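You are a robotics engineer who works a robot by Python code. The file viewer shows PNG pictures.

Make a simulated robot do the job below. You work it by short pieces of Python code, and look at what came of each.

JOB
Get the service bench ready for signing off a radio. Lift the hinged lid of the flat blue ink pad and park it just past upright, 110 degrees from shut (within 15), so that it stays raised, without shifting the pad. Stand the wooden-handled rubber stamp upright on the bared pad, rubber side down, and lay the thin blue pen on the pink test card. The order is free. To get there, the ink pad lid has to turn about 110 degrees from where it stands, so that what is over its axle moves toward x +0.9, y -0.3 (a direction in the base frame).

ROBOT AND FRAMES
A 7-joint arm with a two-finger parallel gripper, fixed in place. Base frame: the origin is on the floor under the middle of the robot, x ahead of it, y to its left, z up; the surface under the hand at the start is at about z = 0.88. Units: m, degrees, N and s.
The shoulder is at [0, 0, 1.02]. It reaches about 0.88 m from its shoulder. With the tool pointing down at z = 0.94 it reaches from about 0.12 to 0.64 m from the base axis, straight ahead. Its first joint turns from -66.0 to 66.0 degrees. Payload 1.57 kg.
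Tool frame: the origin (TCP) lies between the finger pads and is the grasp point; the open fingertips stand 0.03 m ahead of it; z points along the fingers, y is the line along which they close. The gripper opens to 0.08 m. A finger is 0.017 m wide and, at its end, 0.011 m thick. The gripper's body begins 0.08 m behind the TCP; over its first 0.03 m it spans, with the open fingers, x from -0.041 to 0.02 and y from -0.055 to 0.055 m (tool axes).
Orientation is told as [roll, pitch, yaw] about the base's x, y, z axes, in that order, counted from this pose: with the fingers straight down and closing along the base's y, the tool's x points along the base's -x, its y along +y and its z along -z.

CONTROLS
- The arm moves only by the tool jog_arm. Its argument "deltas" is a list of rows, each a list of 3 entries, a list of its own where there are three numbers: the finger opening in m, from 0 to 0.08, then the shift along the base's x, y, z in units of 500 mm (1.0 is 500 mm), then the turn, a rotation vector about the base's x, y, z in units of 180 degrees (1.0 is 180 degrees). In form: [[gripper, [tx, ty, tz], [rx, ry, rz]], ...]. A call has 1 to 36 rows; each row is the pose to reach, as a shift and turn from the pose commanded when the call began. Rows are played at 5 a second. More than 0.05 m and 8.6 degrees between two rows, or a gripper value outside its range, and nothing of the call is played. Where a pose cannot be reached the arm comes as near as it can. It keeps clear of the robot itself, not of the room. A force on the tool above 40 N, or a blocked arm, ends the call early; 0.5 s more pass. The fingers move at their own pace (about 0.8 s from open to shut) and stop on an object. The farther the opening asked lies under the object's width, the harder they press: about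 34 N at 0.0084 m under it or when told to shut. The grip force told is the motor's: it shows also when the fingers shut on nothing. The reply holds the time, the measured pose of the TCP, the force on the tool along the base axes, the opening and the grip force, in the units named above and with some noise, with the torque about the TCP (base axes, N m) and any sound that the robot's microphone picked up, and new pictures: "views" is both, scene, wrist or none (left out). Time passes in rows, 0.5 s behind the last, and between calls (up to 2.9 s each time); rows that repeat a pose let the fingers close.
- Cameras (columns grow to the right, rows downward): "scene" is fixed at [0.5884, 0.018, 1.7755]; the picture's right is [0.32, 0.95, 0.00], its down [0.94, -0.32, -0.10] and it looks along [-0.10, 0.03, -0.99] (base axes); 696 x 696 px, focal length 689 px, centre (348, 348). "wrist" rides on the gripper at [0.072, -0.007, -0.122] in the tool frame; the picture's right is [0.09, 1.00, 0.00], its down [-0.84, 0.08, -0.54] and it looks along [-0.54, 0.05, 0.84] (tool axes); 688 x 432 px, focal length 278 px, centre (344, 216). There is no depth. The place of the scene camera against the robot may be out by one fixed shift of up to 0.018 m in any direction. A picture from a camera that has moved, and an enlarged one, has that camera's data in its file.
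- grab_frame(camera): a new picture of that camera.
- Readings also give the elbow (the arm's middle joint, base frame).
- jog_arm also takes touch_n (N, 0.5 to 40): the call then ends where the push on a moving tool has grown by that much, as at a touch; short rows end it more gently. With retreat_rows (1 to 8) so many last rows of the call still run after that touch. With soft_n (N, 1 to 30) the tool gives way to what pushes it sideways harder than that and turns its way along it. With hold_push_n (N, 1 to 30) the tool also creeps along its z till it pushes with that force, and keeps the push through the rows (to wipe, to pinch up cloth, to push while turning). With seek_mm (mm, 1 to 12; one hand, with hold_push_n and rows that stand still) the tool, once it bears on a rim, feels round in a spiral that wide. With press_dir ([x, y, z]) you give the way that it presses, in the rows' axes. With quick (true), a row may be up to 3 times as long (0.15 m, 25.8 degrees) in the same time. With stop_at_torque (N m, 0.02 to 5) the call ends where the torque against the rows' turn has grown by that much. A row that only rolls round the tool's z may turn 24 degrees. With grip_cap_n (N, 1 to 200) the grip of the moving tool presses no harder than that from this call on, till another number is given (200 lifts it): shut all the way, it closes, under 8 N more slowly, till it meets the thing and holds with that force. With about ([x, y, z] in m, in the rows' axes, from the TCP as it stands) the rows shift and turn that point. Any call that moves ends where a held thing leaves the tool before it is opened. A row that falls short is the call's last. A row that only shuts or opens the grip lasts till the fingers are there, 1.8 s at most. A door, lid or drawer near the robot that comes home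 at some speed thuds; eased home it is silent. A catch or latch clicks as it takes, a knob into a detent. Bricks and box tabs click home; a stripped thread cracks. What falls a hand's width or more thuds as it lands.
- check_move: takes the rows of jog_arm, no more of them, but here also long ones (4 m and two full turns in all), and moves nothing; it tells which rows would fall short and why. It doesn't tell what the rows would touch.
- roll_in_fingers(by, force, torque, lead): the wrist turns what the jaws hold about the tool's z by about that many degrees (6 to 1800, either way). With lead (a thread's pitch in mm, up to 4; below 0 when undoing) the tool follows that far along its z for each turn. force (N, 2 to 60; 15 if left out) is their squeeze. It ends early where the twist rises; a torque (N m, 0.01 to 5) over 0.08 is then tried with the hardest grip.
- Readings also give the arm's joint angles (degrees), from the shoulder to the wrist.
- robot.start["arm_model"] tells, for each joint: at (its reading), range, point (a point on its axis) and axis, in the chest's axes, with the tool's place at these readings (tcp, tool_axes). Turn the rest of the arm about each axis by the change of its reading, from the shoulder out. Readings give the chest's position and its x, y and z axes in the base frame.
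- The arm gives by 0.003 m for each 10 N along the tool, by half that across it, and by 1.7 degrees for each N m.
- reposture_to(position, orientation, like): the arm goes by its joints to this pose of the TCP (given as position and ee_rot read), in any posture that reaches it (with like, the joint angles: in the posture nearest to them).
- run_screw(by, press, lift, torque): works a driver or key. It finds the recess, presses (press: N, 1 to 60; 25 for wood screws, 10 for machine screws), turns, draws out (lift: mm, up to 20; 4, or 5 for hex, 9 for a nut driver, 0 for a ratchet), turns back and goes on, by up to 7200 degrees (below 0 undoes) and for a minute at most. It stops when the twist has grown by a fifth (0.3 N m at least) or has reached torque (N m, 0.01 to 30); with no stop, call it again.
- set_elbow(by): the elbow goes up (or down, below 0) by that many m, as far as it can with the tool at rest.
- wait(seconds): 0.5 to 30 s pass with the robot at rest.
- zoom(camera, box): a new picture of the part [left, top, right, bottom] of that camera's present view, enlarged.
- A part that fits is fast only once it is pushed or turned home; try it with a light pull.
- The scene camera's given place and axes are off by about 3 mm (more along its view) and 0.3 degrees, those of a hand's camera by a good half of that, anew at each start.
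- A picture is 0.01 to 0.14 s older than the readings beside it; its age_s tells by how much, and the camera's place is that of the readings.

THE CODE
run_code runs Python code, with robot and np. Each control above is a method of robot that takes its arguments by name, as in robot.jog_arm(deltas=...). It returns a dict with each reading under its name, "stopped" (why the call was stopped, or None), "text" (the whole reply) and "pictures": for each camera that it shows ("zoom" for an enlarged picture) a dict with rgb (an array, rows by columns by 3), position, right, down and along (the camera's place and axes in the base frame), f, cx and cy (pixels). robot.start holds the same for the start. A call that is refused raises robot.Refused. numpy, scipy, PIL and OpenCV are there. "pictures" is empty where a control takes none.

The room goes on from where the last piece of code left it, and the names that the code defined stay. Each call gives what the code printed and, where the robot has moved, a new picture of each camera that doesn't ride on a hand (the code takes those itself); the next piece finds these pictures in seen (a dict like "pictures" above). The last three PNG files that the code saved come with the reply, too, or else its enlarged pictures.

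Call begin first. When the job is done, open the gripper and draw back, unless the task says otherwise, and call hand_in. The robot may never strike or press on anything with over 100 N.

Request:
begin()

```text
The code runs in /workdir/runs/start0.
clock: 0.0
position: [0.3894, 0.1767, 1.187]
ee_rot: [0.0, 0.0, -0.1]
wrist_force: [0.3, -1.0, 0.9]
ft_torque: [0.0, 0.0, -0.03]
finger_gap: 0.0802
grip_force: 0.1
joint angles: [-24.4, 17.6, 0.3, 69.1, 0.0, 93.0, 24.4]
elbow: [0.1263, 0.058, 1.3623]
chest position: [-0.0006, -0.0001, 1.0199]
chest axes: [[1.0, -0.0004, 0.0], [0.0004, 1.0, 0.0], [0.0, 0.0, 1.0]]
at 0 s; pictures: scene
```

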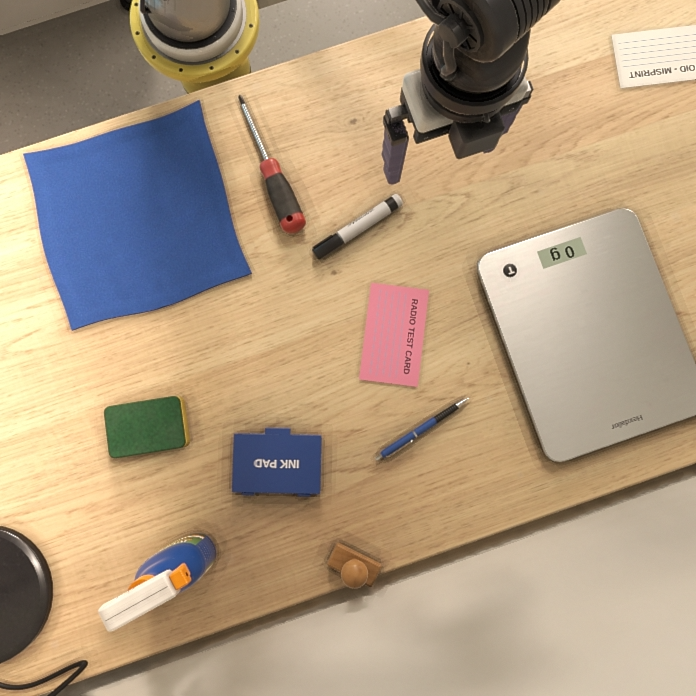

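```python
import numpy as np, json
from PIL import Image
print({k:(v if k not in('pictures','text') else None) for k,v in robot.start.items()})
for k,p in robot.start['pictures'].items():
    print(k,{a:b for a,b in p.items() if a!='rgb'})
def save(p,name):
    Image.fromarray(np.asarray(p['rgb']).astype(np.uint8)).save(name)
z1=robot.zoom(camera='scene',box=[215,400,345,530]); save(z1['pictures']['zoom'],'z1.png')
z2=robot.zoom(camera='scene',box=[300,510,410,620]); save(z2['pictures']['zoom'],'z2.png')
w=robot.grab_frame(camera='wrist'); save(w['pictures']['wrist'],'w.png')
print({a:b for a,b in z1['pictures']['zoom'].items() if a!='rgb'})
print({a:b for a,b in w['pictures']['wrist'].items() if a!='rgb'})
print(w['text'])
```

```text
{'stopped': None, 'text': None, 'clock': 0.0, 'position': [0.3894, 0.1767, 1.187], 'ee_rot': [0.0, 0.0, -0.1], 'wrist_force': [0.3, -1.0, 0.9], 'ft_torque': [0.0, 0.0, -0.03], 'finger_gap': 0.0802, 'grip_force': 0.1, 'joint angles': [-24.4, 17.6, 0.3, 69.1, 0.0, 93.0, 24.4], 'elbow': [0.1263, 0.058, 1.3623], 'chest position': [-0.0006, -0.0001, 1.0199], 'chest axes': [[1.0, -0.0004, 0.0], [0.0004, 1.0, 0.0], [0.0, 0.0, 1.0]], 'pictures': None, 'arm_model': {'at': [-24.4, 17.56, 0.29, 69.1, 0.0, 93.04, 24.42], 'range': [[-64.0, 64.0], [-84.0, 118.0], [-26.0, 95.0], [2.0, 147.0], [-164.0, 164.0], [-115.0, 115.0], [-172.0, 172.0]], 'point': [[0.0, 0.0, -0.118], [0.0, 0.0, 0.0], [0.0508, 0.023, 0.1762], [0.1272, 0.0577, 0.3433], [0.2103, 0.0954, 0.3769], [0.3899, 0.1769, 0.3874], [0.3899, 0.1769, 0.3214]], 'axis': [[0.0, 0.0, -1.0], [-0.4131, 0.9107, 0.0], [-0.4131, 0.9107, 0.0], [-0.4131, 0.9107, 0.0], [0.9094, 0.4126, 0.0532], [-0.4131, 0.9107, -0.0001], [0.0001, 0.0, -1.0]], 'slides': [False, False, False, False, False, False, False], 'tcp':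 [0.3899, 0.1769, 0.1664], 'tool_axes': [[-1.0, 0.0003, -0.0001], [0.0003, 1.0, 0.0], [0.0001, 0.0, -1.0]]}}
scene {'position': array([0.5884, 0.018 , 1.7755]), 'right': array([0.3248, 0.9458, 0.    ]), 'down': array([ 0.9407, -0.3231, -0.1038]), 'along': array([-0.0981,  0.0337, -0.9946]), 'f': 689.2, 'cx': 348.0, 'cy': 348.0, 'age_s': 0.099}
wrist {'position': array([0.3185, 0.1703, 1.3091]), 'right': array([-9.100e-02,  9.958e-01,  7.000e-04]), 'down': array([0.8369, 0.0762, 0.5421]), 'along': array([ 0.5397,  0.0499, -0.8403]), 'f': 278.3, 'cx': 344.0, 'cy': 216.0, 'age_s': 0.107}
{'position': array([0.5884, 0.018 , 1.7755]), 'right': array([0.3248, 0.9458, 0.    ]), 'down': array([ 0.9407, -0.3231, -0.1038]), 'along': array([-0.0981,  0.0337, -0.9946]), 'f': 3690.0, 'cx': 712.1, 'cy': -278.4, 'age_s': 0.099}
{'position': array([0.3185, 0.1703, 1.3091]), 'right': array([-9.100e-02,  9.958e-01,  7.000e-04]), 'down': array([0.8369, 0.0762, 0.5421]), 'along': array([ 0.5397,  0.0499, -0.8403]), 'f': 278.3, 'cx': 344.0, 'cy': 216.0, 'age_s': 0.107}
taken
at 0 s; pictures: z1.png, z2.png, w.png
```

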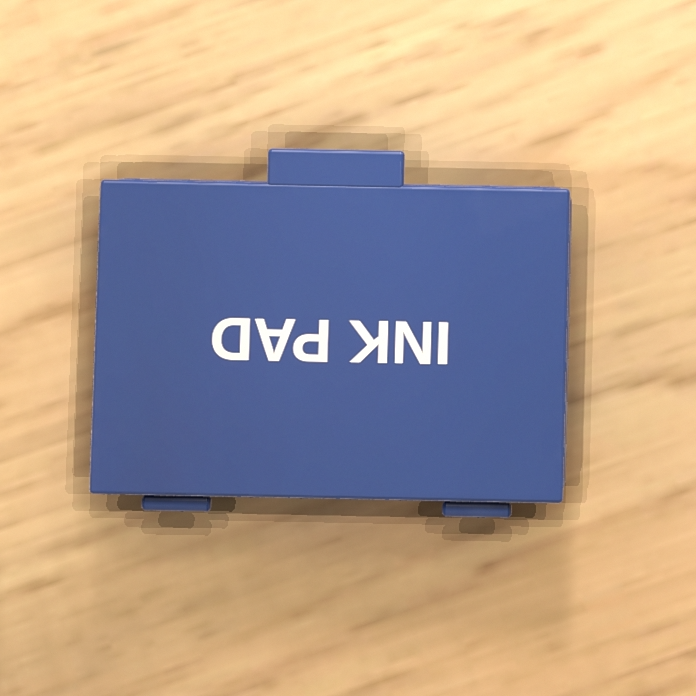

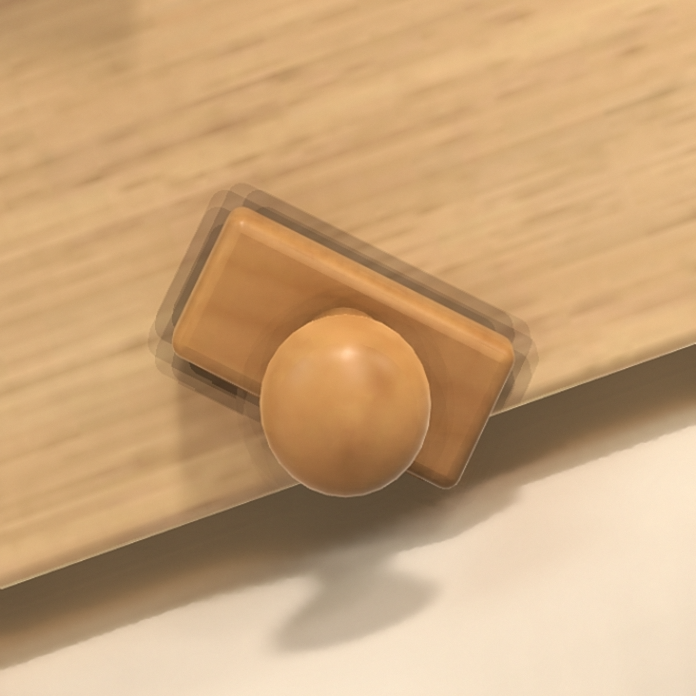

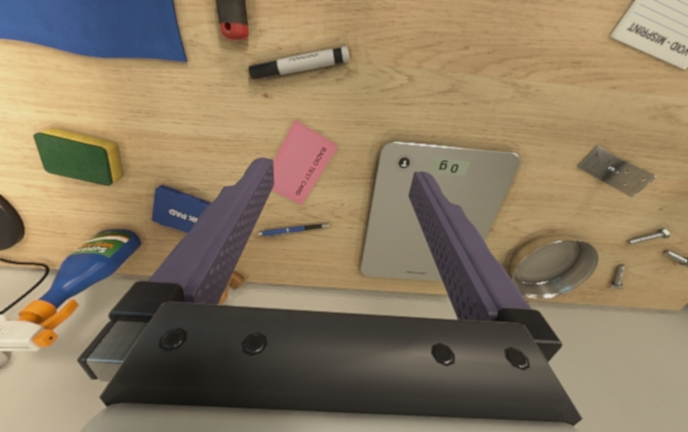

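```python
from scipy.spatial.transform import Rotation as R
def ray(p,u,v):
    d=np.array(p['along'])+np.array(p['right'])*(u-p['cx'])/p['f']+np.array(p['down'])*(v-p['cy'])/p['f']
    return np.array(p['position']),d/np.linalg.norm(d)
def onz(p,u,v,z):
    o,d=ray(p,u,v); return o+d*(z-o[2])/d[2]
def proj(p,X):
    d=np.array(X)-np.array(p['position']); a=d@np.array(p['along'])
    return np.array([p['cx']+p['f']*(d@np.array(p['right']))/a,p['cy']+p['f']*(d@np.array(p['down']))/a])
def tri(rs):
    A=np.zeros((3,3));b=np.zeros(3)
    for o,d in rs:
        M=np.eye(3)-np.outer(d,d);A+=M;b+=M@o
    X=np.linalg.solve(A,b)
    return X,[float(np.linalg.norm((np.eye(3)-np.outer(d,d))@(X-o))) for o,d in rs]
np.set_printoptions(precision=4,suppress=True)
S0=robot.start['pictures']['scene']; Z1=z1['pictures']['zoom']; Z2=z2['pictures']['zoom']; W0=w['pictures']['wrist']
for n,uv in dict(fl=(102,181),fr=(570,188),br=(562,501),bl=(91,492),tabl=(269,149),tabr=(404,152),h1=(176,504),h2=(477,510)).items():
    print(n,onz(Z1,*uv,0.895))
for n,uv in dict(a=(238,205),b=(517,345),c=(452,492),d=(170,352)).items():
    print('stamp',n,onz(Z2,*uv,0.90))
print('knob',onz(Z2,345,405,0.94))
for n,uv in dict(pen0=(378,458),pen1=(469,399),c1=(372,283),c2=(429,289),c3=(418,388),c4=(360,380),edge0=(90,680),edge1=(695,463),bottle=(190,555),sp=(146,427)).items():
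    print(n,onz(S0,*uv,0.88))
for n,(a,b) in dict(c1=((372,283),(296,120)),c2=((429,289),(339,147)),c3=((418,388),(302,204)),pen1=((469,399),(331,225)),pen0=((378,458),(257,234))).items():
    print(n,tri([ray(S0,*a),ray(W0,*b)]))
```

```text
fl [ 0.5581 -0.1244  0.895 ]
fr [ 0.5956 -0.0201  0.895 ]
br [ 0.6641 -0.0452  0.895 ]
bl [ 0.6262 -0.1492  0.895 ]
tabl [ 0.5638 -0.0846  0.895 ]
tabr [ 0.5748 -0.0546  0.895 ]
h1 [ 0.6353 -0.1312  0.895 ]
h2 [ 0.6596 -0.0648  0.895 ]
stamp a [ 0.7272 -0.0433  0.9   ]
stamp b [ 0.7702 -0.0004  0.9   ]
stamp c [ 0.7924 -0.0215  0.9   ]
stamp d [ 0.7494 -0.0649  0.9   ]
knob [ 0.7618 -0.0334  0.94  ]
pen0 [0.647  0.0386 0.88  ]
pen1 [0.6139 0.1751 0.88  ]
c1 [0.4288 0.1063 0.88  ]
c2 [0.4608 0.1747 0.88  ]
c3 [0.579  0.1173 0.88  ]
c4 [0.5447 0.0495 0.88  ]
edge0 [ 0.7885 -0.3901  0.88  ]
edge1 [0.7852 0.4215 0.88  ]
bottle [ 0.6844 -0.2266  0.88  ]
sp [ 0.5124 -0.2316  0.88  ]
c1 (array([0.4294, 0.1074, 0.8798]), [0.0011934657087004329, 0.0011934657087004001])
c2 (array([0.4623, 0.1747, 0.8878]), [0.0013663869577874425, 0.0013663869577873414])
c3 (array([0.579 , 0.118 , 0.8742]), [6.12740624710426e-05, 6.12740624710121e-05])
pen1 (array([0.6136, 0.1738, 0.8841]), [0.0005495569715339423, 0.0005495569715338614])
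pen0 (array([0.6459, 0.0371, 0.8863]), [0.0015819059616756035, 0.0015819059616755478])
at 0 s; pictures: none, as the robot has not moved
```

```python
R0=np.diag([-1.,1,-1])
def RM(roll,pitch,yaw): return R.from_euler('xyz',[roll,pitch,yaw],degrees=True).as_matrix()@R0
def EU(M): return R.from_matrix(M@R0.T).as_euler('xyz',degrees=True)
st=dict(p=np.array([0.3894,0.1767,1.187]),M=RM(0,0,0),g=0.08)
last={}
def brief(r):
    print({k:r.get(k) for k in ('clock','position','ee_rot','wrist_force','ft_torque','finger_gap','grip_force','joint angles','stopped')})
def sync(r):
    st['p']=np.array(r['position'],float); st['M']=RM(*r['ee_rot'])
def rows_from(poses):
    rows=[]
    for g,p,M in poses:
        rv=R.from_matrix(M@st['M'].T).as_rotvec()/np.pi
        rows.append([float(g),[float(x) for x in (np.array(p)-st['p'])/0.5],[float(x) for x in rv]])
    return rows
def interp(p0,M0,p1,M1,g,step=0.03,astep=7):
    rv=R.from_matrix(M1@M0.T).as_rotvec()
    n=int(max(1,np.ceil(np.linalg.norm(p1-p0)/step-1e-6),np.ceil(np.degrees(np.linalg.norm(rv))/astep-1e-6)))
    return [(g,p0+(p1-p0)*i/n,R.from_rotvec(rv*i/n).as_matrix()@M0) for i in range(1,n+1)]
def play(poses,verbose=True,**kw):
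    global last
    r=None
    for i in range(0,len(poses),36):
        ch=poses[i:i+36]
        r=robot.jog_arm(deltas=rows_from(ch),**kw); last=r
        st['g']=ch[-1][0]
        if r['stopped']:
            sync(r); print('STOPPED:',r['text']); break
        st['p']=np.array(ch[-1][1],float); st['M']=ch[-1][2]
        e=np.linalg.norm(np.array(r['position'])-st['p'])
        if e>0.004: print('ERR',e,r['text'])
    if verbose: brief(r)
    return r
def go(p=None,M=None,g=None,step=0.03,astep=7,hold=0,**kw):
    p=st['p'] if p is None else np.array(p,float); M=st['M'] if M is None else M; g=st['g'] if g is None else g
    ps=interp(st['p'],st['M'],p,M,g,step,astep); ps+=[ps[-1]]*hold
    return play(ps,**kw)
def chk(way,g=0.08):
    ps=[(g,np.array(p,float),M) for p,M in way]
    r=robot.check_move(deltas=rows_from(ps)); print(r['text']); return r
def wrist(name=None,scale=1):
    p=robot.grab_frame(camera='wrist')['pictures']['wrist']
    if name:
        im=Image.fromarray(np.asarray(p['rgb']).astype(np.uint8))
        if scale!=1: im=im.resize((int(im.width*scale),int(im.height*scale)),Image.LANCZOS)
        im.save(name)
    return p
def zoom(cam,box,name=None):
    p=robot.zoom(camera=cam,box=[int(b) for b in box])['pictures']['zoom']
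    if name: save(p,name)
    return p
chk([((0.52,-0.05,1.0),RM(0,0,-20))])
go((0.50,-0.045,1.10),RM(0,0,-20))
go((0.53,-0.055,0.98))
W1=wrist('w1.png',1.5)
```

```text
every row is in reach
{'clock': 2.3, 'position': [0.4991, -0.0457, 1.0968], 'ee_rot': [0.1, 0.3, -20.2], 'wrist_force': [0.0, -0.3, -0.3], 'ft_torque': [0.01, 0.0, -0.03], 'finger_gap': 0.0802, 'grip_force': 0.0, 'joint angles': [5.5, 28.3, 4.2, 64.3, 0.1, 83.6, 14.7], 'stopped': None}
{'clock': 3.8, 'position': [0.5306, -0.057, 0.9808], 'ee_rot': [0.0, 0.2, -20.1], 'wrist_force': [0.2, -0.2, -0.8], 'ft_torque': [0.01, 0.04, -0.01], 'finger_gap': 0.0802, 'grip_force': 0.0, 'joint angles': [6.0, 34.0, 10.8, 67.3, 0.0, 68.2, 14.1], 'stopped': None}
at 4 s; pictures: scene, w1.png
```

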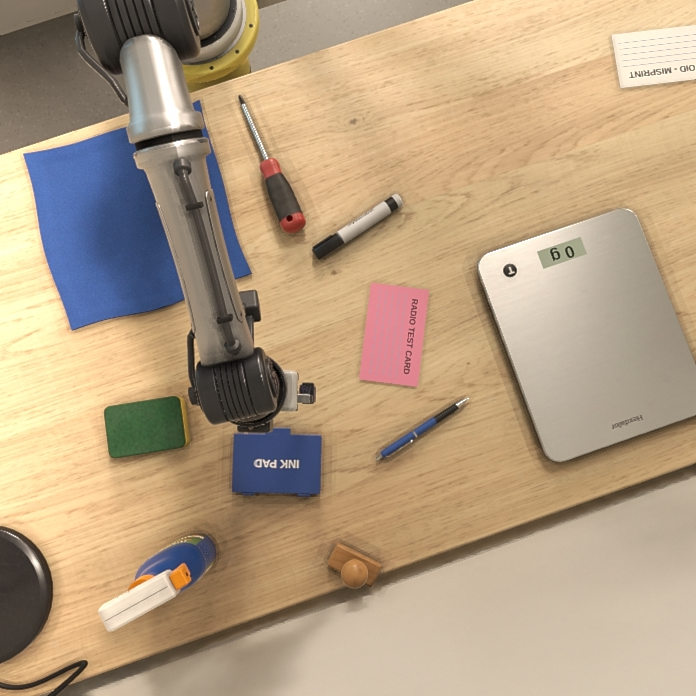

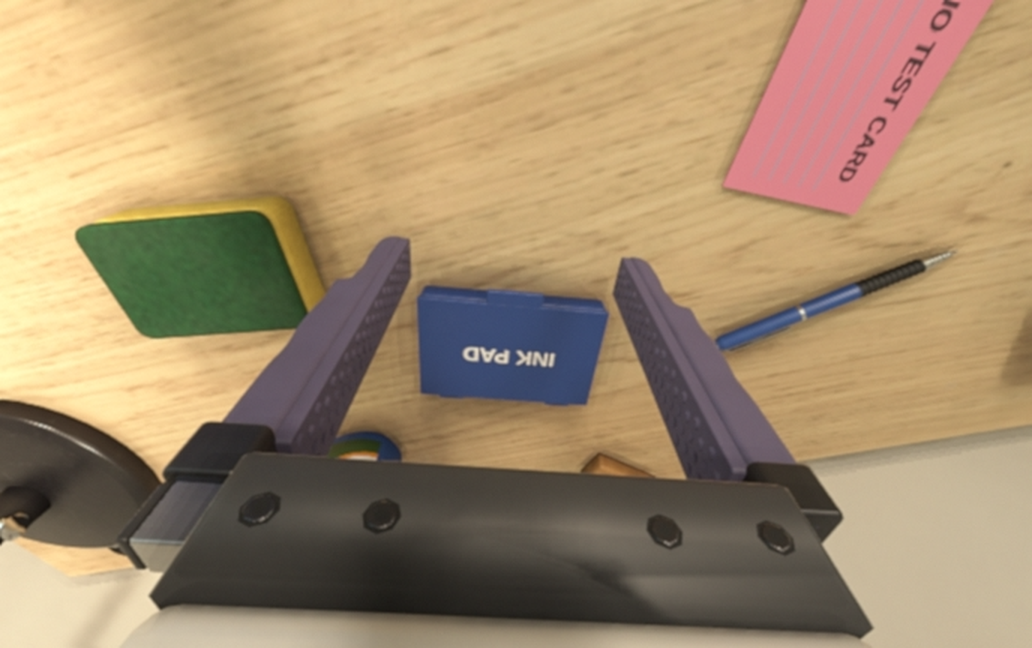

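```python
Wz1=zoom('wrist',[260,170,420,290],'wz1.png')
go((0.515,-0.05,0.945),RM(0,-35,-20),hold=2)
W2=wrist('w2.png',1.5)
u,v=proj(W2,(0.59,-0.078,0.89)); print(u,v)
Wz2=zoom('wrist',[u-90,v-60,u+90,v+60],'wz2.png')
```

```text
{'clock': 5.4, 'position': [0.5174, -0.0488, 0.9451], 'ee_rot': [0.1, -35.2, -20.2], 'wrist_force': [0.2, -0.3, 1.1], 'ft_torque': [-0.03, -0.03, 0.03], 'finger_gap': 0.0802, 'grip_force': 0.0, 'joint angles': [0.9, 6.4, 39.0, 90.1, -45.4, 15.1, 60.3], 'stopped': None}
335.53348342363444 184.27564898848033
at 5 s; pictures: scene, wz1.png, w2.png, wz2.png
```

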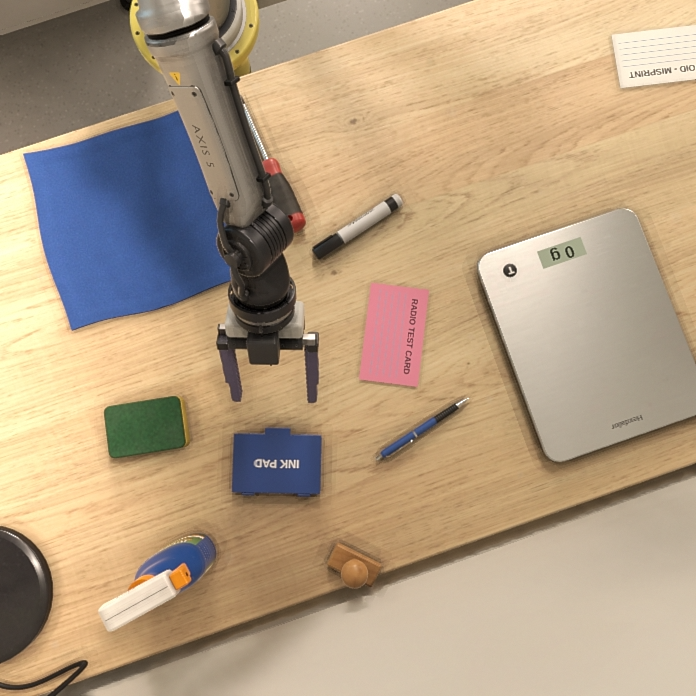

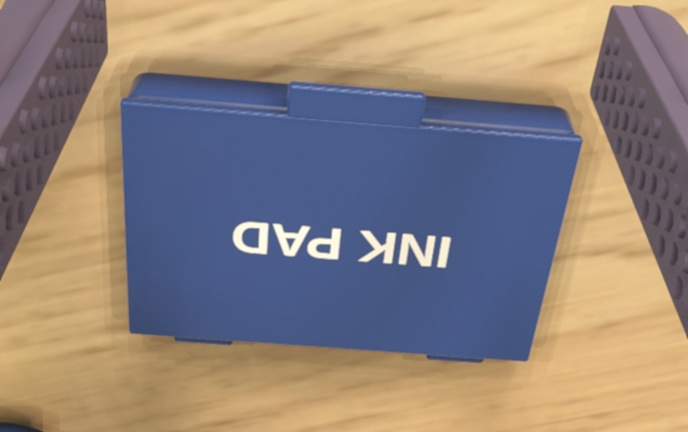

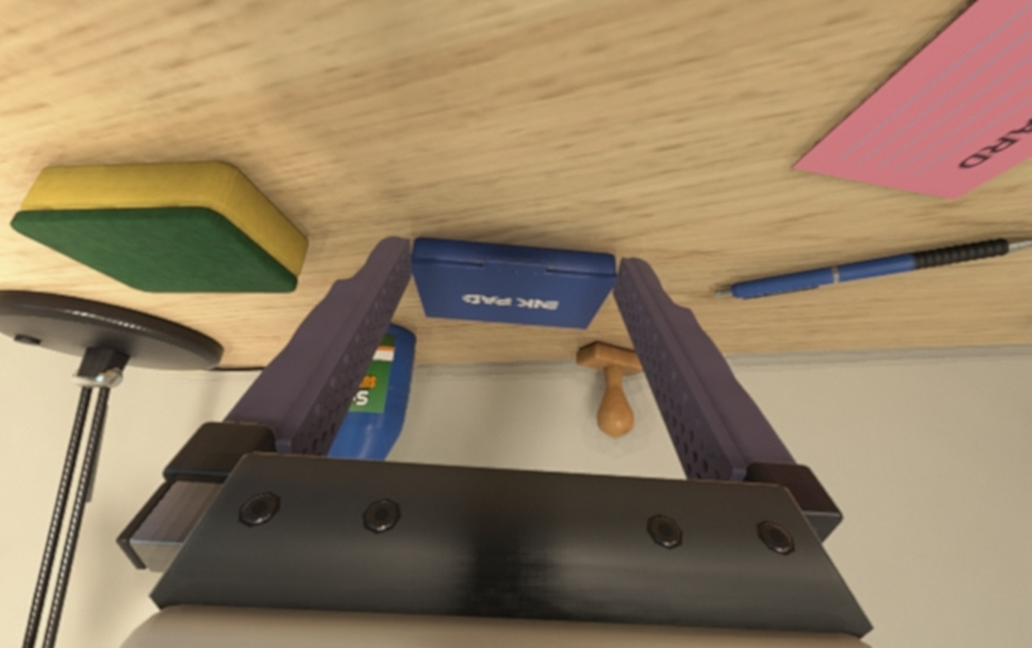

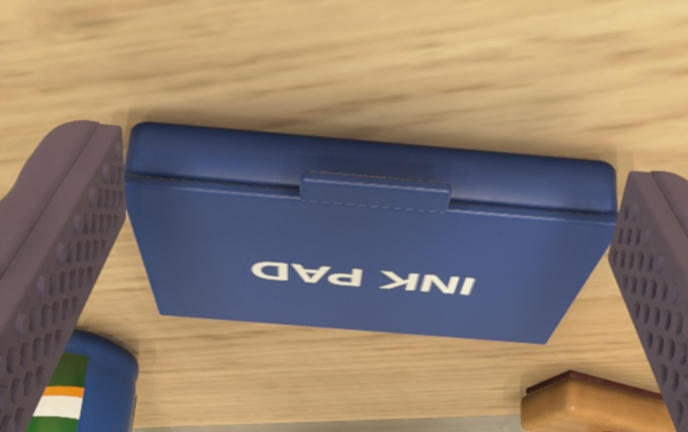

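```python
pts=dict(fl=[(102,181),(122,101),(126,180)],fr=[(570,188),(582,139),(617,220)],br=[(562,501),(528,360),(546,343)],bl=[(91,492),(130,333),(160,314)],
 tabl=[(269,150),(289,85),(302,177)],tabr=[(404,153),(425,95),(451,189)],tabl0=[(268,184),(288,117),(301,198)],tabr0=[(403,186),(422,126),(448,211)])
for n,(a,b,c) in pts.items():
    X,e=tri([ray(Z1,*a),ray(Wz1,*b),ray(Wz2,*c)]); X2,e2=tri([ray(Wz1,*b),ray(Wz2,*c)])
    print(n,X,np.round(e,4),'| wrist only',X2,np.round(e2,4))
u,v=proj(W2,(0.762,-0.033,0.92)); print(u,v)
Wz3=zoom('wrist',[u-60,v-45,u+60,v+45],'wz3.png')
Z3=zoom('scene',[200,360,340,500],'z3.png')
```

```text
fl [ 0.5591 -0.1216  0.8926] [0.0032 0.001  0.0028] | wrist only [ 0.5583 -0.1192  0.8938] [0.0012 0.0012]
fr [ 0.5957 -0.0174  0.8943] [0.0027 0.0017 0.0012] | wrist only [ 0.5965 -0.016   0.8935] [0.0003 0.0003]
br [ 0.6642 -0.042   0.8951] [0.0033 0.0013 0.0019] | wrist only [ 0.6644 -0.0403  0.8949] [0.0003 0.0003]
bl [ 0.6272 -0.1468  0.8941] [0.0027 0.0009 0.0019] | wrist only [ 0.6265 -0.1449  0.8948] [0.0006 0.0006]
tabl [ 0.5645 -0.0818  0.8935] [0.0031 0.0012 0.002 ] | wrist only [ 0.5638 -0.0799  0.8943] [0.0005 0.0005]
tabr [ 0.5751 -0.0515  0.8938] [0.0032 0.0015 0.0018] | wrist only [ 0.5744 -0.0498  0.8944] [0.0002 0.0002]
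tabl0 [ 0.5721 -0.0845  0.8941] [0.0031 0.0013 0.0018] | wrist only [ 0.5719 -0.0828  0.8945] [0.0003 0.0003]
tabr0 [ 0.5825 -0.0539  0.8949] [0.0034 0.0014 0.002 ] | wrist only [ 0.582  -0.0521  0.8953] [0.0004 0.0004]
405.5578652265145 263.8181712265434
at 5 s; pictures: wz3.png, z3.png
```

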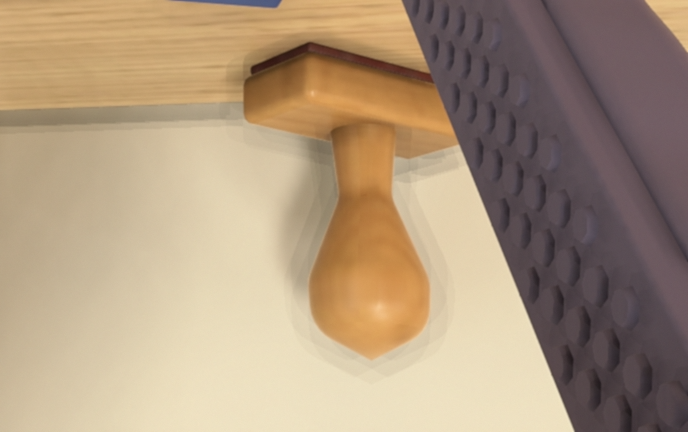

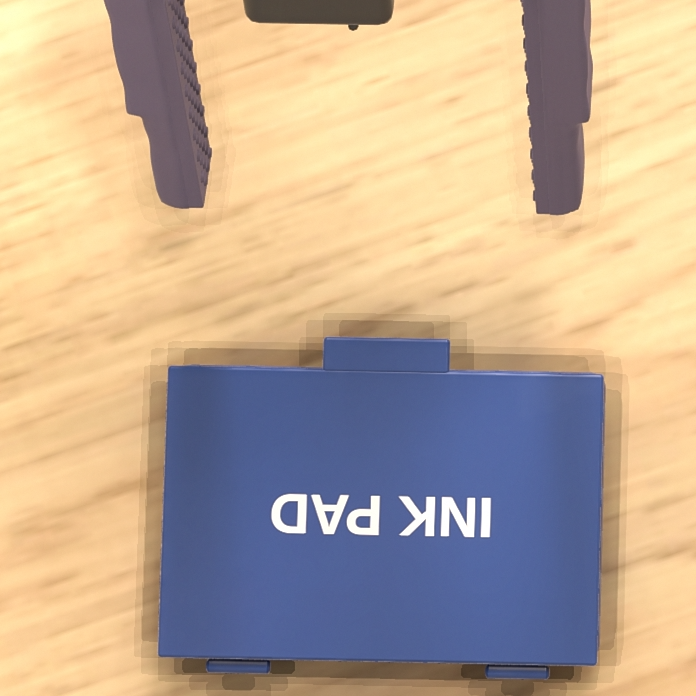

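```python
print('scene check', proj(Z3,np.array(last['position'])+RM(*last['ee_rot'])@np.array([-0.0085,-0.04,0.03])),proj(Z3,np.array(last['position'])+RM(*last['ee_rot'])@np.array([-0.0085,0.04,0.03])))
go((0.50,-0.03,0.96),RM(0,0,-20),g=0.0,grip_cap_n=10)
go((0.50,-0.03,0.925),hold=3)
Wc=wrist('w3.png',1.5)
r=go((0.50,-0.03,0.900),step=0.002,touch_n=3)
r=robot.wait(seconds=0.6); brief(r)
sync(r)
go((0.50,-0.03,0.96),RM(0,0,-20))
```

```text
scene check [223.6901 208.3086] [546.8959 215.0119]
{'clock': 6.9, 'position': [0.499, -0.0292, 0.9603], 'ee_rot': [-0.2, 0.2, -19.9], 'wrist_force': [0.5, -0.8, -0.9], 'ft_torque': [-0.01, 0.04, 0.01], 'finger_gap': 0.0621, 'grip_force': 0.0, 'joint angles': [3.2, 30.1, 10.8, 79.1, -0.2, 60.3, 16.8], 'stopped': None}
{'clock': 8.5, 'position': [0.4998, -0.0295, 0.9233], 'ee_rot': [-0.1, -0.1, -20.1], 'wrist_force': [0.1, 0.0, -0.5], 'ft_torque': [0.0, 0.01, 0.0], 'finger_gap': 0.0381, 'grip_force': 0.1, 'joint angles': [3.3, 31.5, 13.2, 80.4, -0.2, 54.9, 16.8], 'stopped': None}
STOPPED: clock: 11.7
position: [0.501, -0.0302, 0.9098]
ee_rot: [-0.2, -0.1, -20.1]
wrist_force: [-0.6, 0.3, 0.6]
ft_torque: [-0.01, 0.0, -0.02]
finger_gap: 0.0
grip_force: 7.1
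joint angles: [3.3, 32.4, 14.1, 80.5, -0.2, 53.1, 16.7]
elbow: [0.251, -0.0151, 1.2829]
joints allow a turn about the tool's z of: [150.0, -190.0]
chest position: [-0.0006, -0.0001, 1.0199]
chest axes: [[1.0, 0.0, 0.0], [0.0, 1.0, 0.0], [0.0, 0.0, 1.0]]
stopped in row 9: the force on the tool changed by as much as was asked; the commanded pose now lies on the row's line, as far along as the tool got
{'clock': 11.7, 'position': [0.501, -0.0302, 0.9098], 'ee_rot': [-0.2, -0.1, -20.1], 'wrist_force': [-0.6, 0.3, 0.6], 'ft_torque': [-0.01, 0.0, -0.02], 'finger_gap': 0.0, 'grip_force': 7.1, 'joint angles': [3.3, 32.4, 14.1, 80.5, -0.2, 53.1, 16.7], 'stopped': "stopped in row 9: the force on the tool changed by as much as was asked; the commanded pose now lies on the row's line, as far along as the tool got"}
{'clock': 12.3, 'position': [0.5011, -0.0302, 0.9098], 'ee_rot': [-0.2, -0.1, -20.1], 'wrist_force': [-0.5, 0.6, -0.7], 'ft_torque': [0.02, 0.03, -0.01], 'finger_gap': 0.0, 'grip_force': 6.3, 'joint angles': [3.3, 32.4, 14.1, 80.5, -0.2, 53.1, 16.7], 'stopped': None}
{'clock': 13.3, 'position': [0.5004, -0.0273, 0.9606], 'ee_rot': [0.3, 0.0, -20.0], 'wrist_force': [-0.9, -0.2, -0.7], 'ft_torque': [0.01, 0.0, 0.0], 'finger_gap': 0.0, 'grip_force': 7.2, 'joint angles': [3.4, 29.6, 11.3, 79.1, 0.4, 59.9, 16.4], 'stopped': None}
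at 13 s; pictures: scene, w3.png
```

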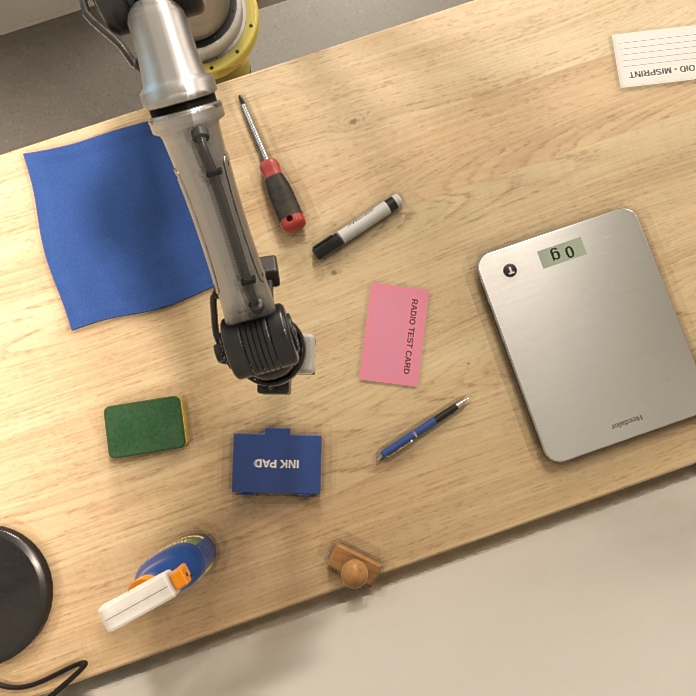

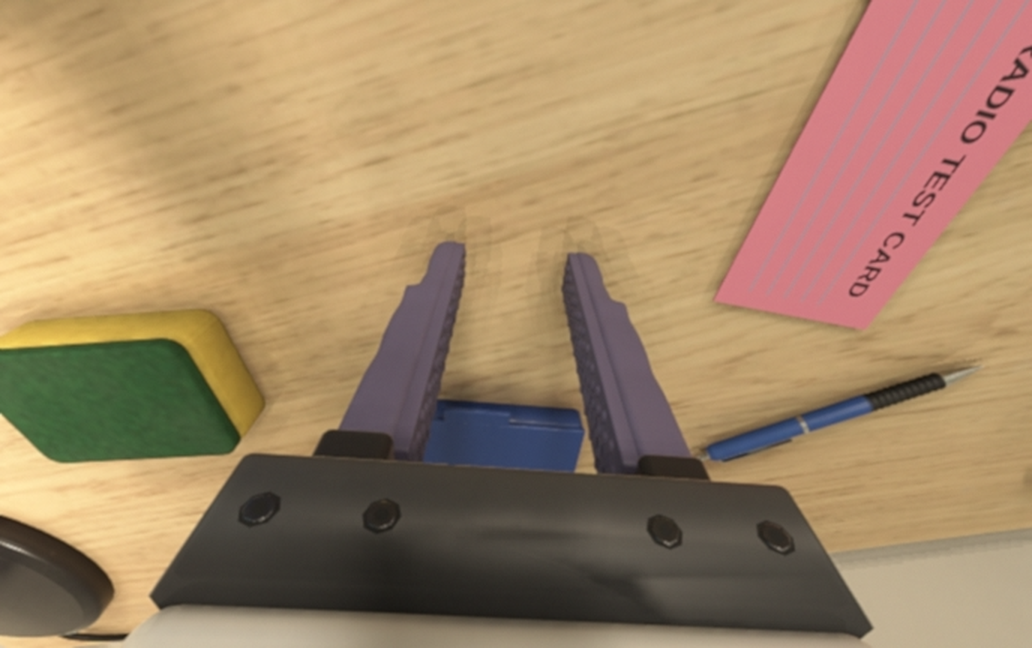

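```python
def Rz(a): return R.from_euler('z',a,degrees=True).as_matrix()
def Ry(a): return R.from_euler('y',a,degrees=True).as_matrix()
def Rx(a): return R.from_euler('x',a,degrees=True).as_matrix()
def about(ax,a): return R.from_rotvec(np.array(ax)/np.linalg.norm(ax)*np.radians(a)).as_matrix()
pd=np.array([-0.235,0.972,0])
Mp=about(pd,-7)@RM(0,0,-76.4); print(Mp[:,2])
tip=np.array([0.6305,0.108,0.882])
chk([(tip-0.03*Mp[:,2]+[0,0,0.06],Mp),(tip-0.03*Mp[:,2],Mp)])
go(tip-0.03*Mp[:,2]+[0,0,0.055],Mp,g=0.04,grip_cap_n=200,hold=4)
W4=wrist('w4.png',1.5)
Zp=zoom('scene',[350,270,490,410],'zc.png')
```

```text
[ 0.1185  0.0286 -0.9925]
every row is in reach
{'clock': 15.9, 'position': [0.6256, 0.1104, 0.9666], 'ee_rot': [7.1, 0.0, -76.3], 'wrist_force': [0.4, 0.4, 0.8], 'ft_torque': [-0.03, -0.02, 0.02], 'finger_gap': 0.0406, 'grip_force': 0.0, 'joint angles': [-9.7, 54.2, 0.6, 45.8, 0.5, 72.2, 85.9], 'stopped': None}
at 16 s; pictures: scene, w4.png, zc.png
```

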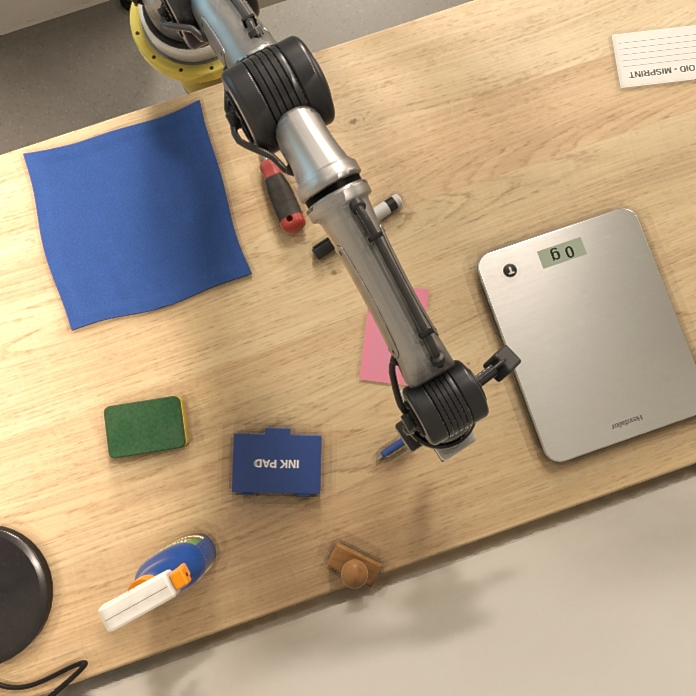

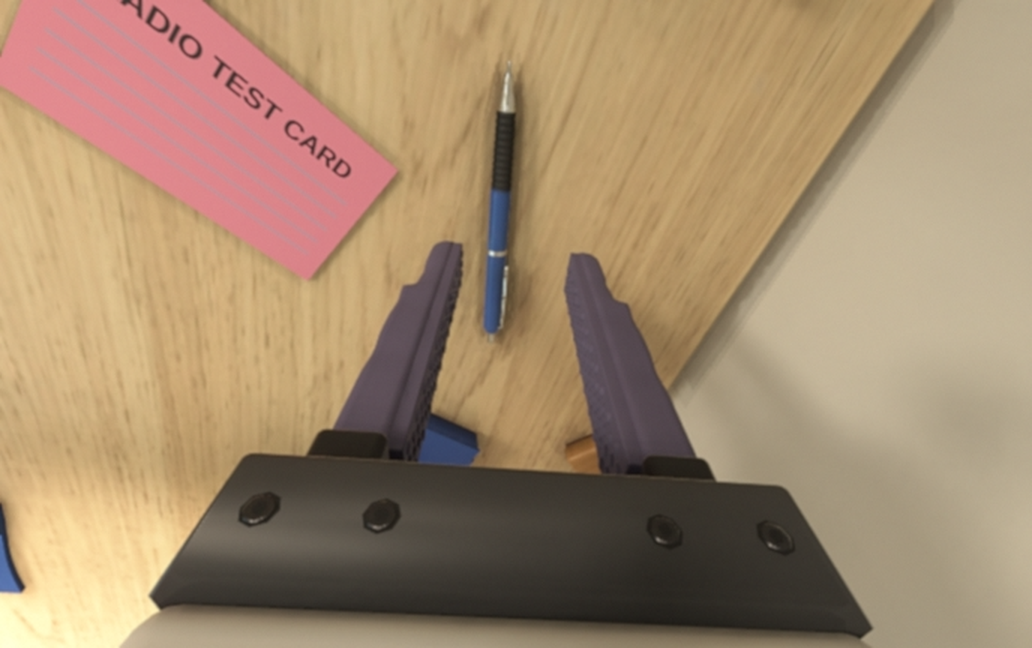

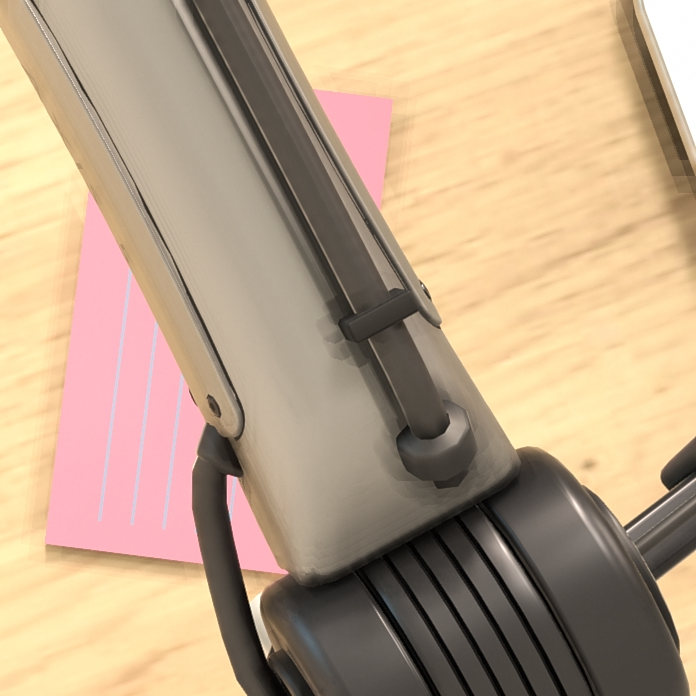

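```python
def s(u,v,k=1.5): return (u/k,v/k)
a=onz(W4,*s(509.5,62),0.8845); b=onz(W4,*s(492,341),0.8845); print(a,b,(a+b)/2,np.linalg.norm(a-b),np.degrees(np.arctan2(*(a-b)[[1,0]])))
print('width',np.linalg.norm(onz(W4,*s(491,205),0.8845)-onz(W4,*s(510,206),0.8845)), 'ring',onz(W4,*s(497,255),0.8845),'clip',onz(W4,*s(506,267),0.8845))
print('card',onz(W4,*s(399,173),0.88),onz(W4,*s(309,280),0.88))
P=np.array(last['position']);Mm=RM(*last['ee_rot'])
for sy in(-1,1):
  for sx in (1,-1):
    print(sy,sx,proj(W4,P+Mm@np.array([sx*0.0085,sy*0.0203,0.03]))*1.5)
Wf=zoom('wrist',[270,130,420,224],'wf.png')
for sy in(-1,1):
  for sx in (1,0,-1):
    print(sy,sx,proj(Wf,P+Mm@np.array([sx*0.0085,sy*0.0203,0.03])))
```

```text
[0.611  0.1764 0.8845] [0.6459 0.039  0.8845] [0.6284 0.1077 0.8845] 0.14180628940406834 104.2373721776978
width 0.009397807760677727 ring [0.632  0.0928 0.8845] clip [0.6388 0.0875 0.8845]
card [0.5762 0.118  0.88  ] [0.5421 0.0506 0.88  ]
-1 1 [465.1143 241.5179]
-1 -1 [464.0503 280.8856]
1 1 [569.4526 250.5013]
1 -1 [562.8155 288.9179]
-1 1 [183.7746 142.6425]
-1 0 [182.1024 204.5186]
-1 -1 [180.5207 263.042 ]
1 1 [502.8758 170.1167]
1 0 [492.4474 230.4777]
1 -1 [482.5773 287.6072]
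at 16 s; pictures: wf.png
```

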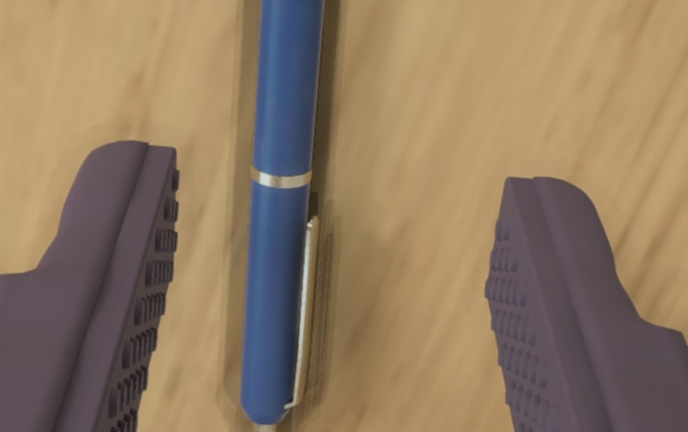

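```python
def meas(n=3):
    global last
    ps=[];es=[]
    for i in range(n):
        r=robot.grab_frame(camera='wrist') if False else robot.wait(seconds=0.5)
        ps.append(r['position']);es.append(r['ee_rot']);last=r
    return np.mean(ps,0),RM(*np.mean(es,0))
pd=np.array([np.cos(np.radians(104.2)),np.sin(np.radians(104.2)),0])
Mp=about(pd,-5)@RM(0,0,-75.8)
tip=np.array([0.6284,0.1077,0.882])
go(tip-0.03*Mp[:,2]+[0,0,0.015],Mp,g=0.024,step=0.015,hold=3)
P,Mm=meas(1); print('tip',P+0.03*Mm[:,2],'cmd',st['p'])
r=go(tip-0.03*Mp[:,2],step=0.003,touch_n=4,hold=2)
P,Mm=meas(1); print('tip',P+0.03*Mm[:,2])
W5=wrist('w5.png',1.5)
```

```text
{'clock': 17.2, 'position': [0.625, 0.1073, 0.9287], 'ee_rot': [5.3, 0.0, -75.9], 'wrist_force': [-0.3, -0.4, 0.9], 'ft_torque': [0.0, 0.0, -0.03], 'finger_gap': 0.0241, 'grip_force': 0.0, 'joint angles': [-9.8, 55.9, 2.4, 46.7, 0.3, 69.7, 85.5], 'stopped': None}
tip [0.6276 0.108  0.899 ] cmd [0.6259 0.1071 0.9269]
{'clock': 19.3, 'position': [0.6253, 0.1084, 0.9128], 'ee_rot': [5.3, 0.0, -75.9], 'wrist_force': [-0.8, 0.0, 0.1], 'ft_torque': [0.01, 0.03, 0.0], 'finger_gap': 0.0241, 'grip_force': 0.0, 'joint angles': [-9.7, 56.3, 3.4, 47.4, 0.3, 67.6, 85.5], 'stopped': None}
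tip [0.6281 0.1091 0.883 ]
at 20 s; pictures: scene, w5.png
```

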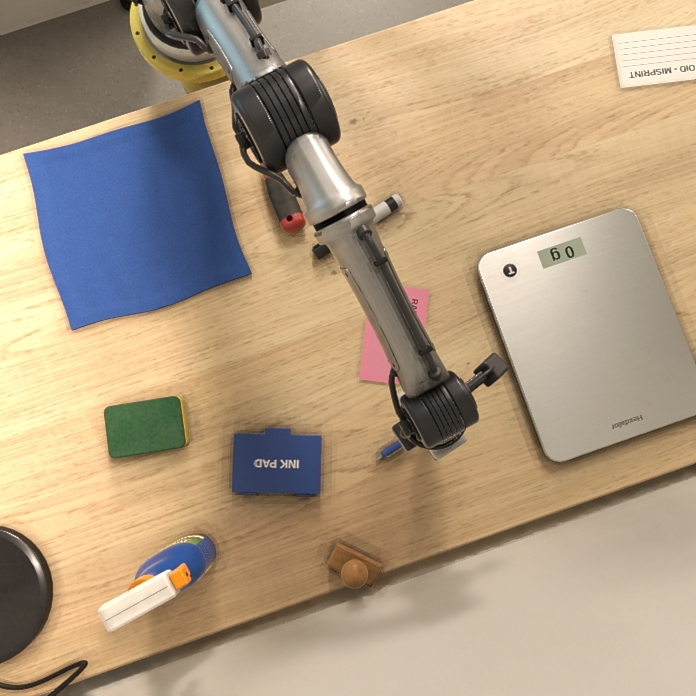

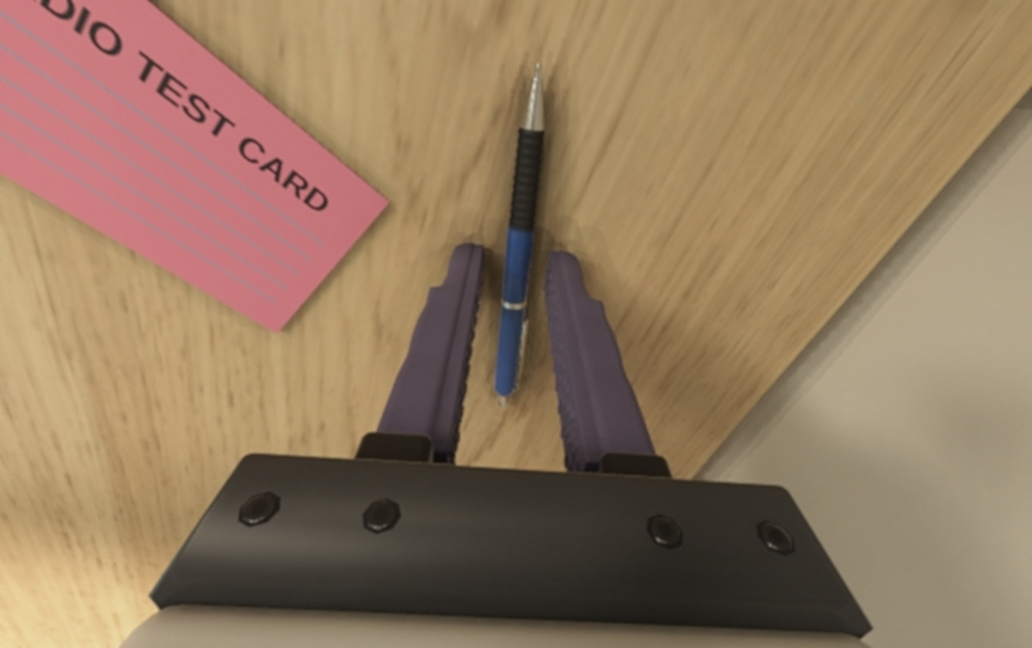

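```python
r=go(st['p']+[0,0,-0.0017],step=0.001,touch_n=4,hold=2)
P,Mm=meas(1); print('tip',P+0.03*Mm[:,2])
r=go(g=0.0,grip_cap_n=14,hold=5)
P,Mm=meas(1); brief(last); pen_grasp=(P.copy(),Mm.copy())
r=go(st['p']+[0,0,0.04],step=0.008,hold=2)
W6=wrist('w6.png',1.5)
```

```text
{'clock': 20.8, 'position': [0.6244, 0.1077, 0.9122], 'ee_rot': [5.4, -0.2, -75.9], 'wrist_force': [1.3, -1.3, 2.0], 'ft_torque': [-0.05, -0.03, 0.0], 'finger_gap': 0.0239, 'grip_force': 0.1, 'joint angles': [-9.7, 56.1, 3.6, 47.8, 0.3, 67.1, 85.5], 'stopped': None}
tip [0.6272 0.1083 0.8822]
{'clock': 23.5, 'position': [0.6241, 0.1088, 0.911], 'ee_rot': [5.3, 0.0, -75.9], 'wrist_force': [0.0, -0.2, 0.4], 'ft_torque': [0.03, 0.01, 0.01], 'finger_gap': 0.0089, 'grip_force': 17.9, 'joint angles': [-9.7, 56.3, 3.5, 47.5, 0.4, 67.4, 85.5], 'stopped': None}
{'clock': 24.1, 'position': [0.6241, 0.1088, 0.911], 'ee_rot': [5.4, 0.0, -75.9], 'wrist_force': [-0.1, -0.1, 0.4], 'ft_torque': [0.02, 0.03, -0.01], 'finger_gap': 0.0089, 'grip_force': 18.4, 'joint angles': [-9.7, 56.3, 3.5, 47.5, 0.4, 67.4, 85.5], 'stopped': None}
{'clock': 25.5, 'position': [0.6244, 0.1064, 0.9506], 'ee_rot': [5.4, 0.0, -75.9], 'wrist_force': [0.6, -0.3, -0.3], 'ft_torque': [-0.02, 0.0, -0.01], 'finger_gap': 0.0089, 'grip_force': 18.1, 'joint angles': [-9.6, 55.4, 1.2, 45.1, 0.4, 72.9, 85.4], 'stopped': None}
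at 26 s; pictures: scene, w6.png
```

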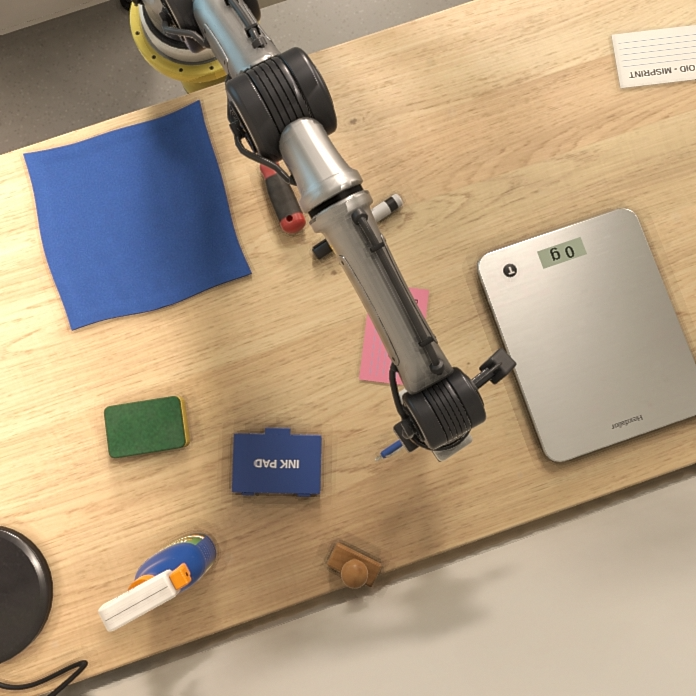

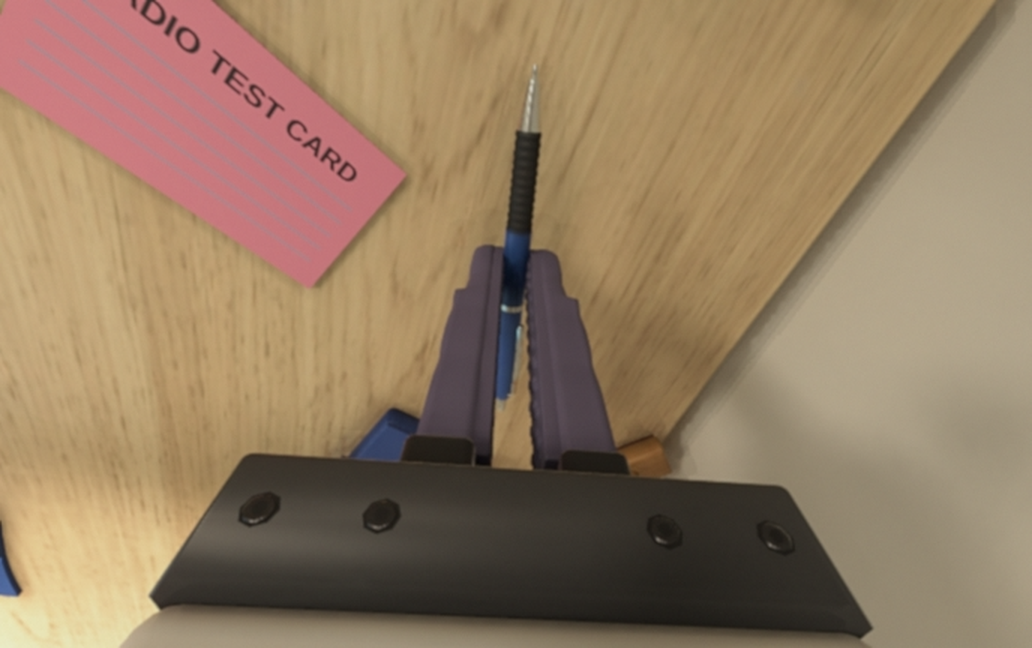

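```python
Mc=Rz(49.8)@Mp
tipc=np.array([0.5013,0.1138,0.882])
go(tipc-0.03*Mc[:,2]+[0,0,0.04],Mc,step=0.02,astep=6)
go(tipc-0.03*Mc[:,2]+[0,0,0.012],step=0.01,hold=3)
P,Mm=meas(1); print('tip',P+0.03*Mm[:,2])
W7=wrist('w7.png',1.5)
```

```text
{'clock': 27.7, 'position': [0.4972, 0.1121, 0.9526], 'ee_rot': [5.1, -0.1, -25.8], 'wrist_force': [0.4, 0.3, 0.4], 'ft_torque': [-0.02, 0.0, 0.0], 'finger_gap': 0.0089, 'grip_force': 18.0, 'joint angles': [-10.9, 28.6, 13.9, 78.6, 4.8, 55.8, 34.1], 'stopped': None}
{'clock': 29.0, 'position': [0.4989, 0.1126, 0.9246], 'ee_rot': [5.1, 0.0, -25.9], 'wrist_force': [0.1, -0.1, 0.2], 'ft_torque': [0.0, 0.02, -0.01], 'finger_gap': 0.0089, 'grip_force': 17.9, 'joint angles': [-10.9, 30.1, 15.7, 79.2, 5.1, 52.0, 33.8], 'stopped': None}
tip [0.5001 0.115  0.895 ]
at 30 s; pictures: scene, w7.png
```

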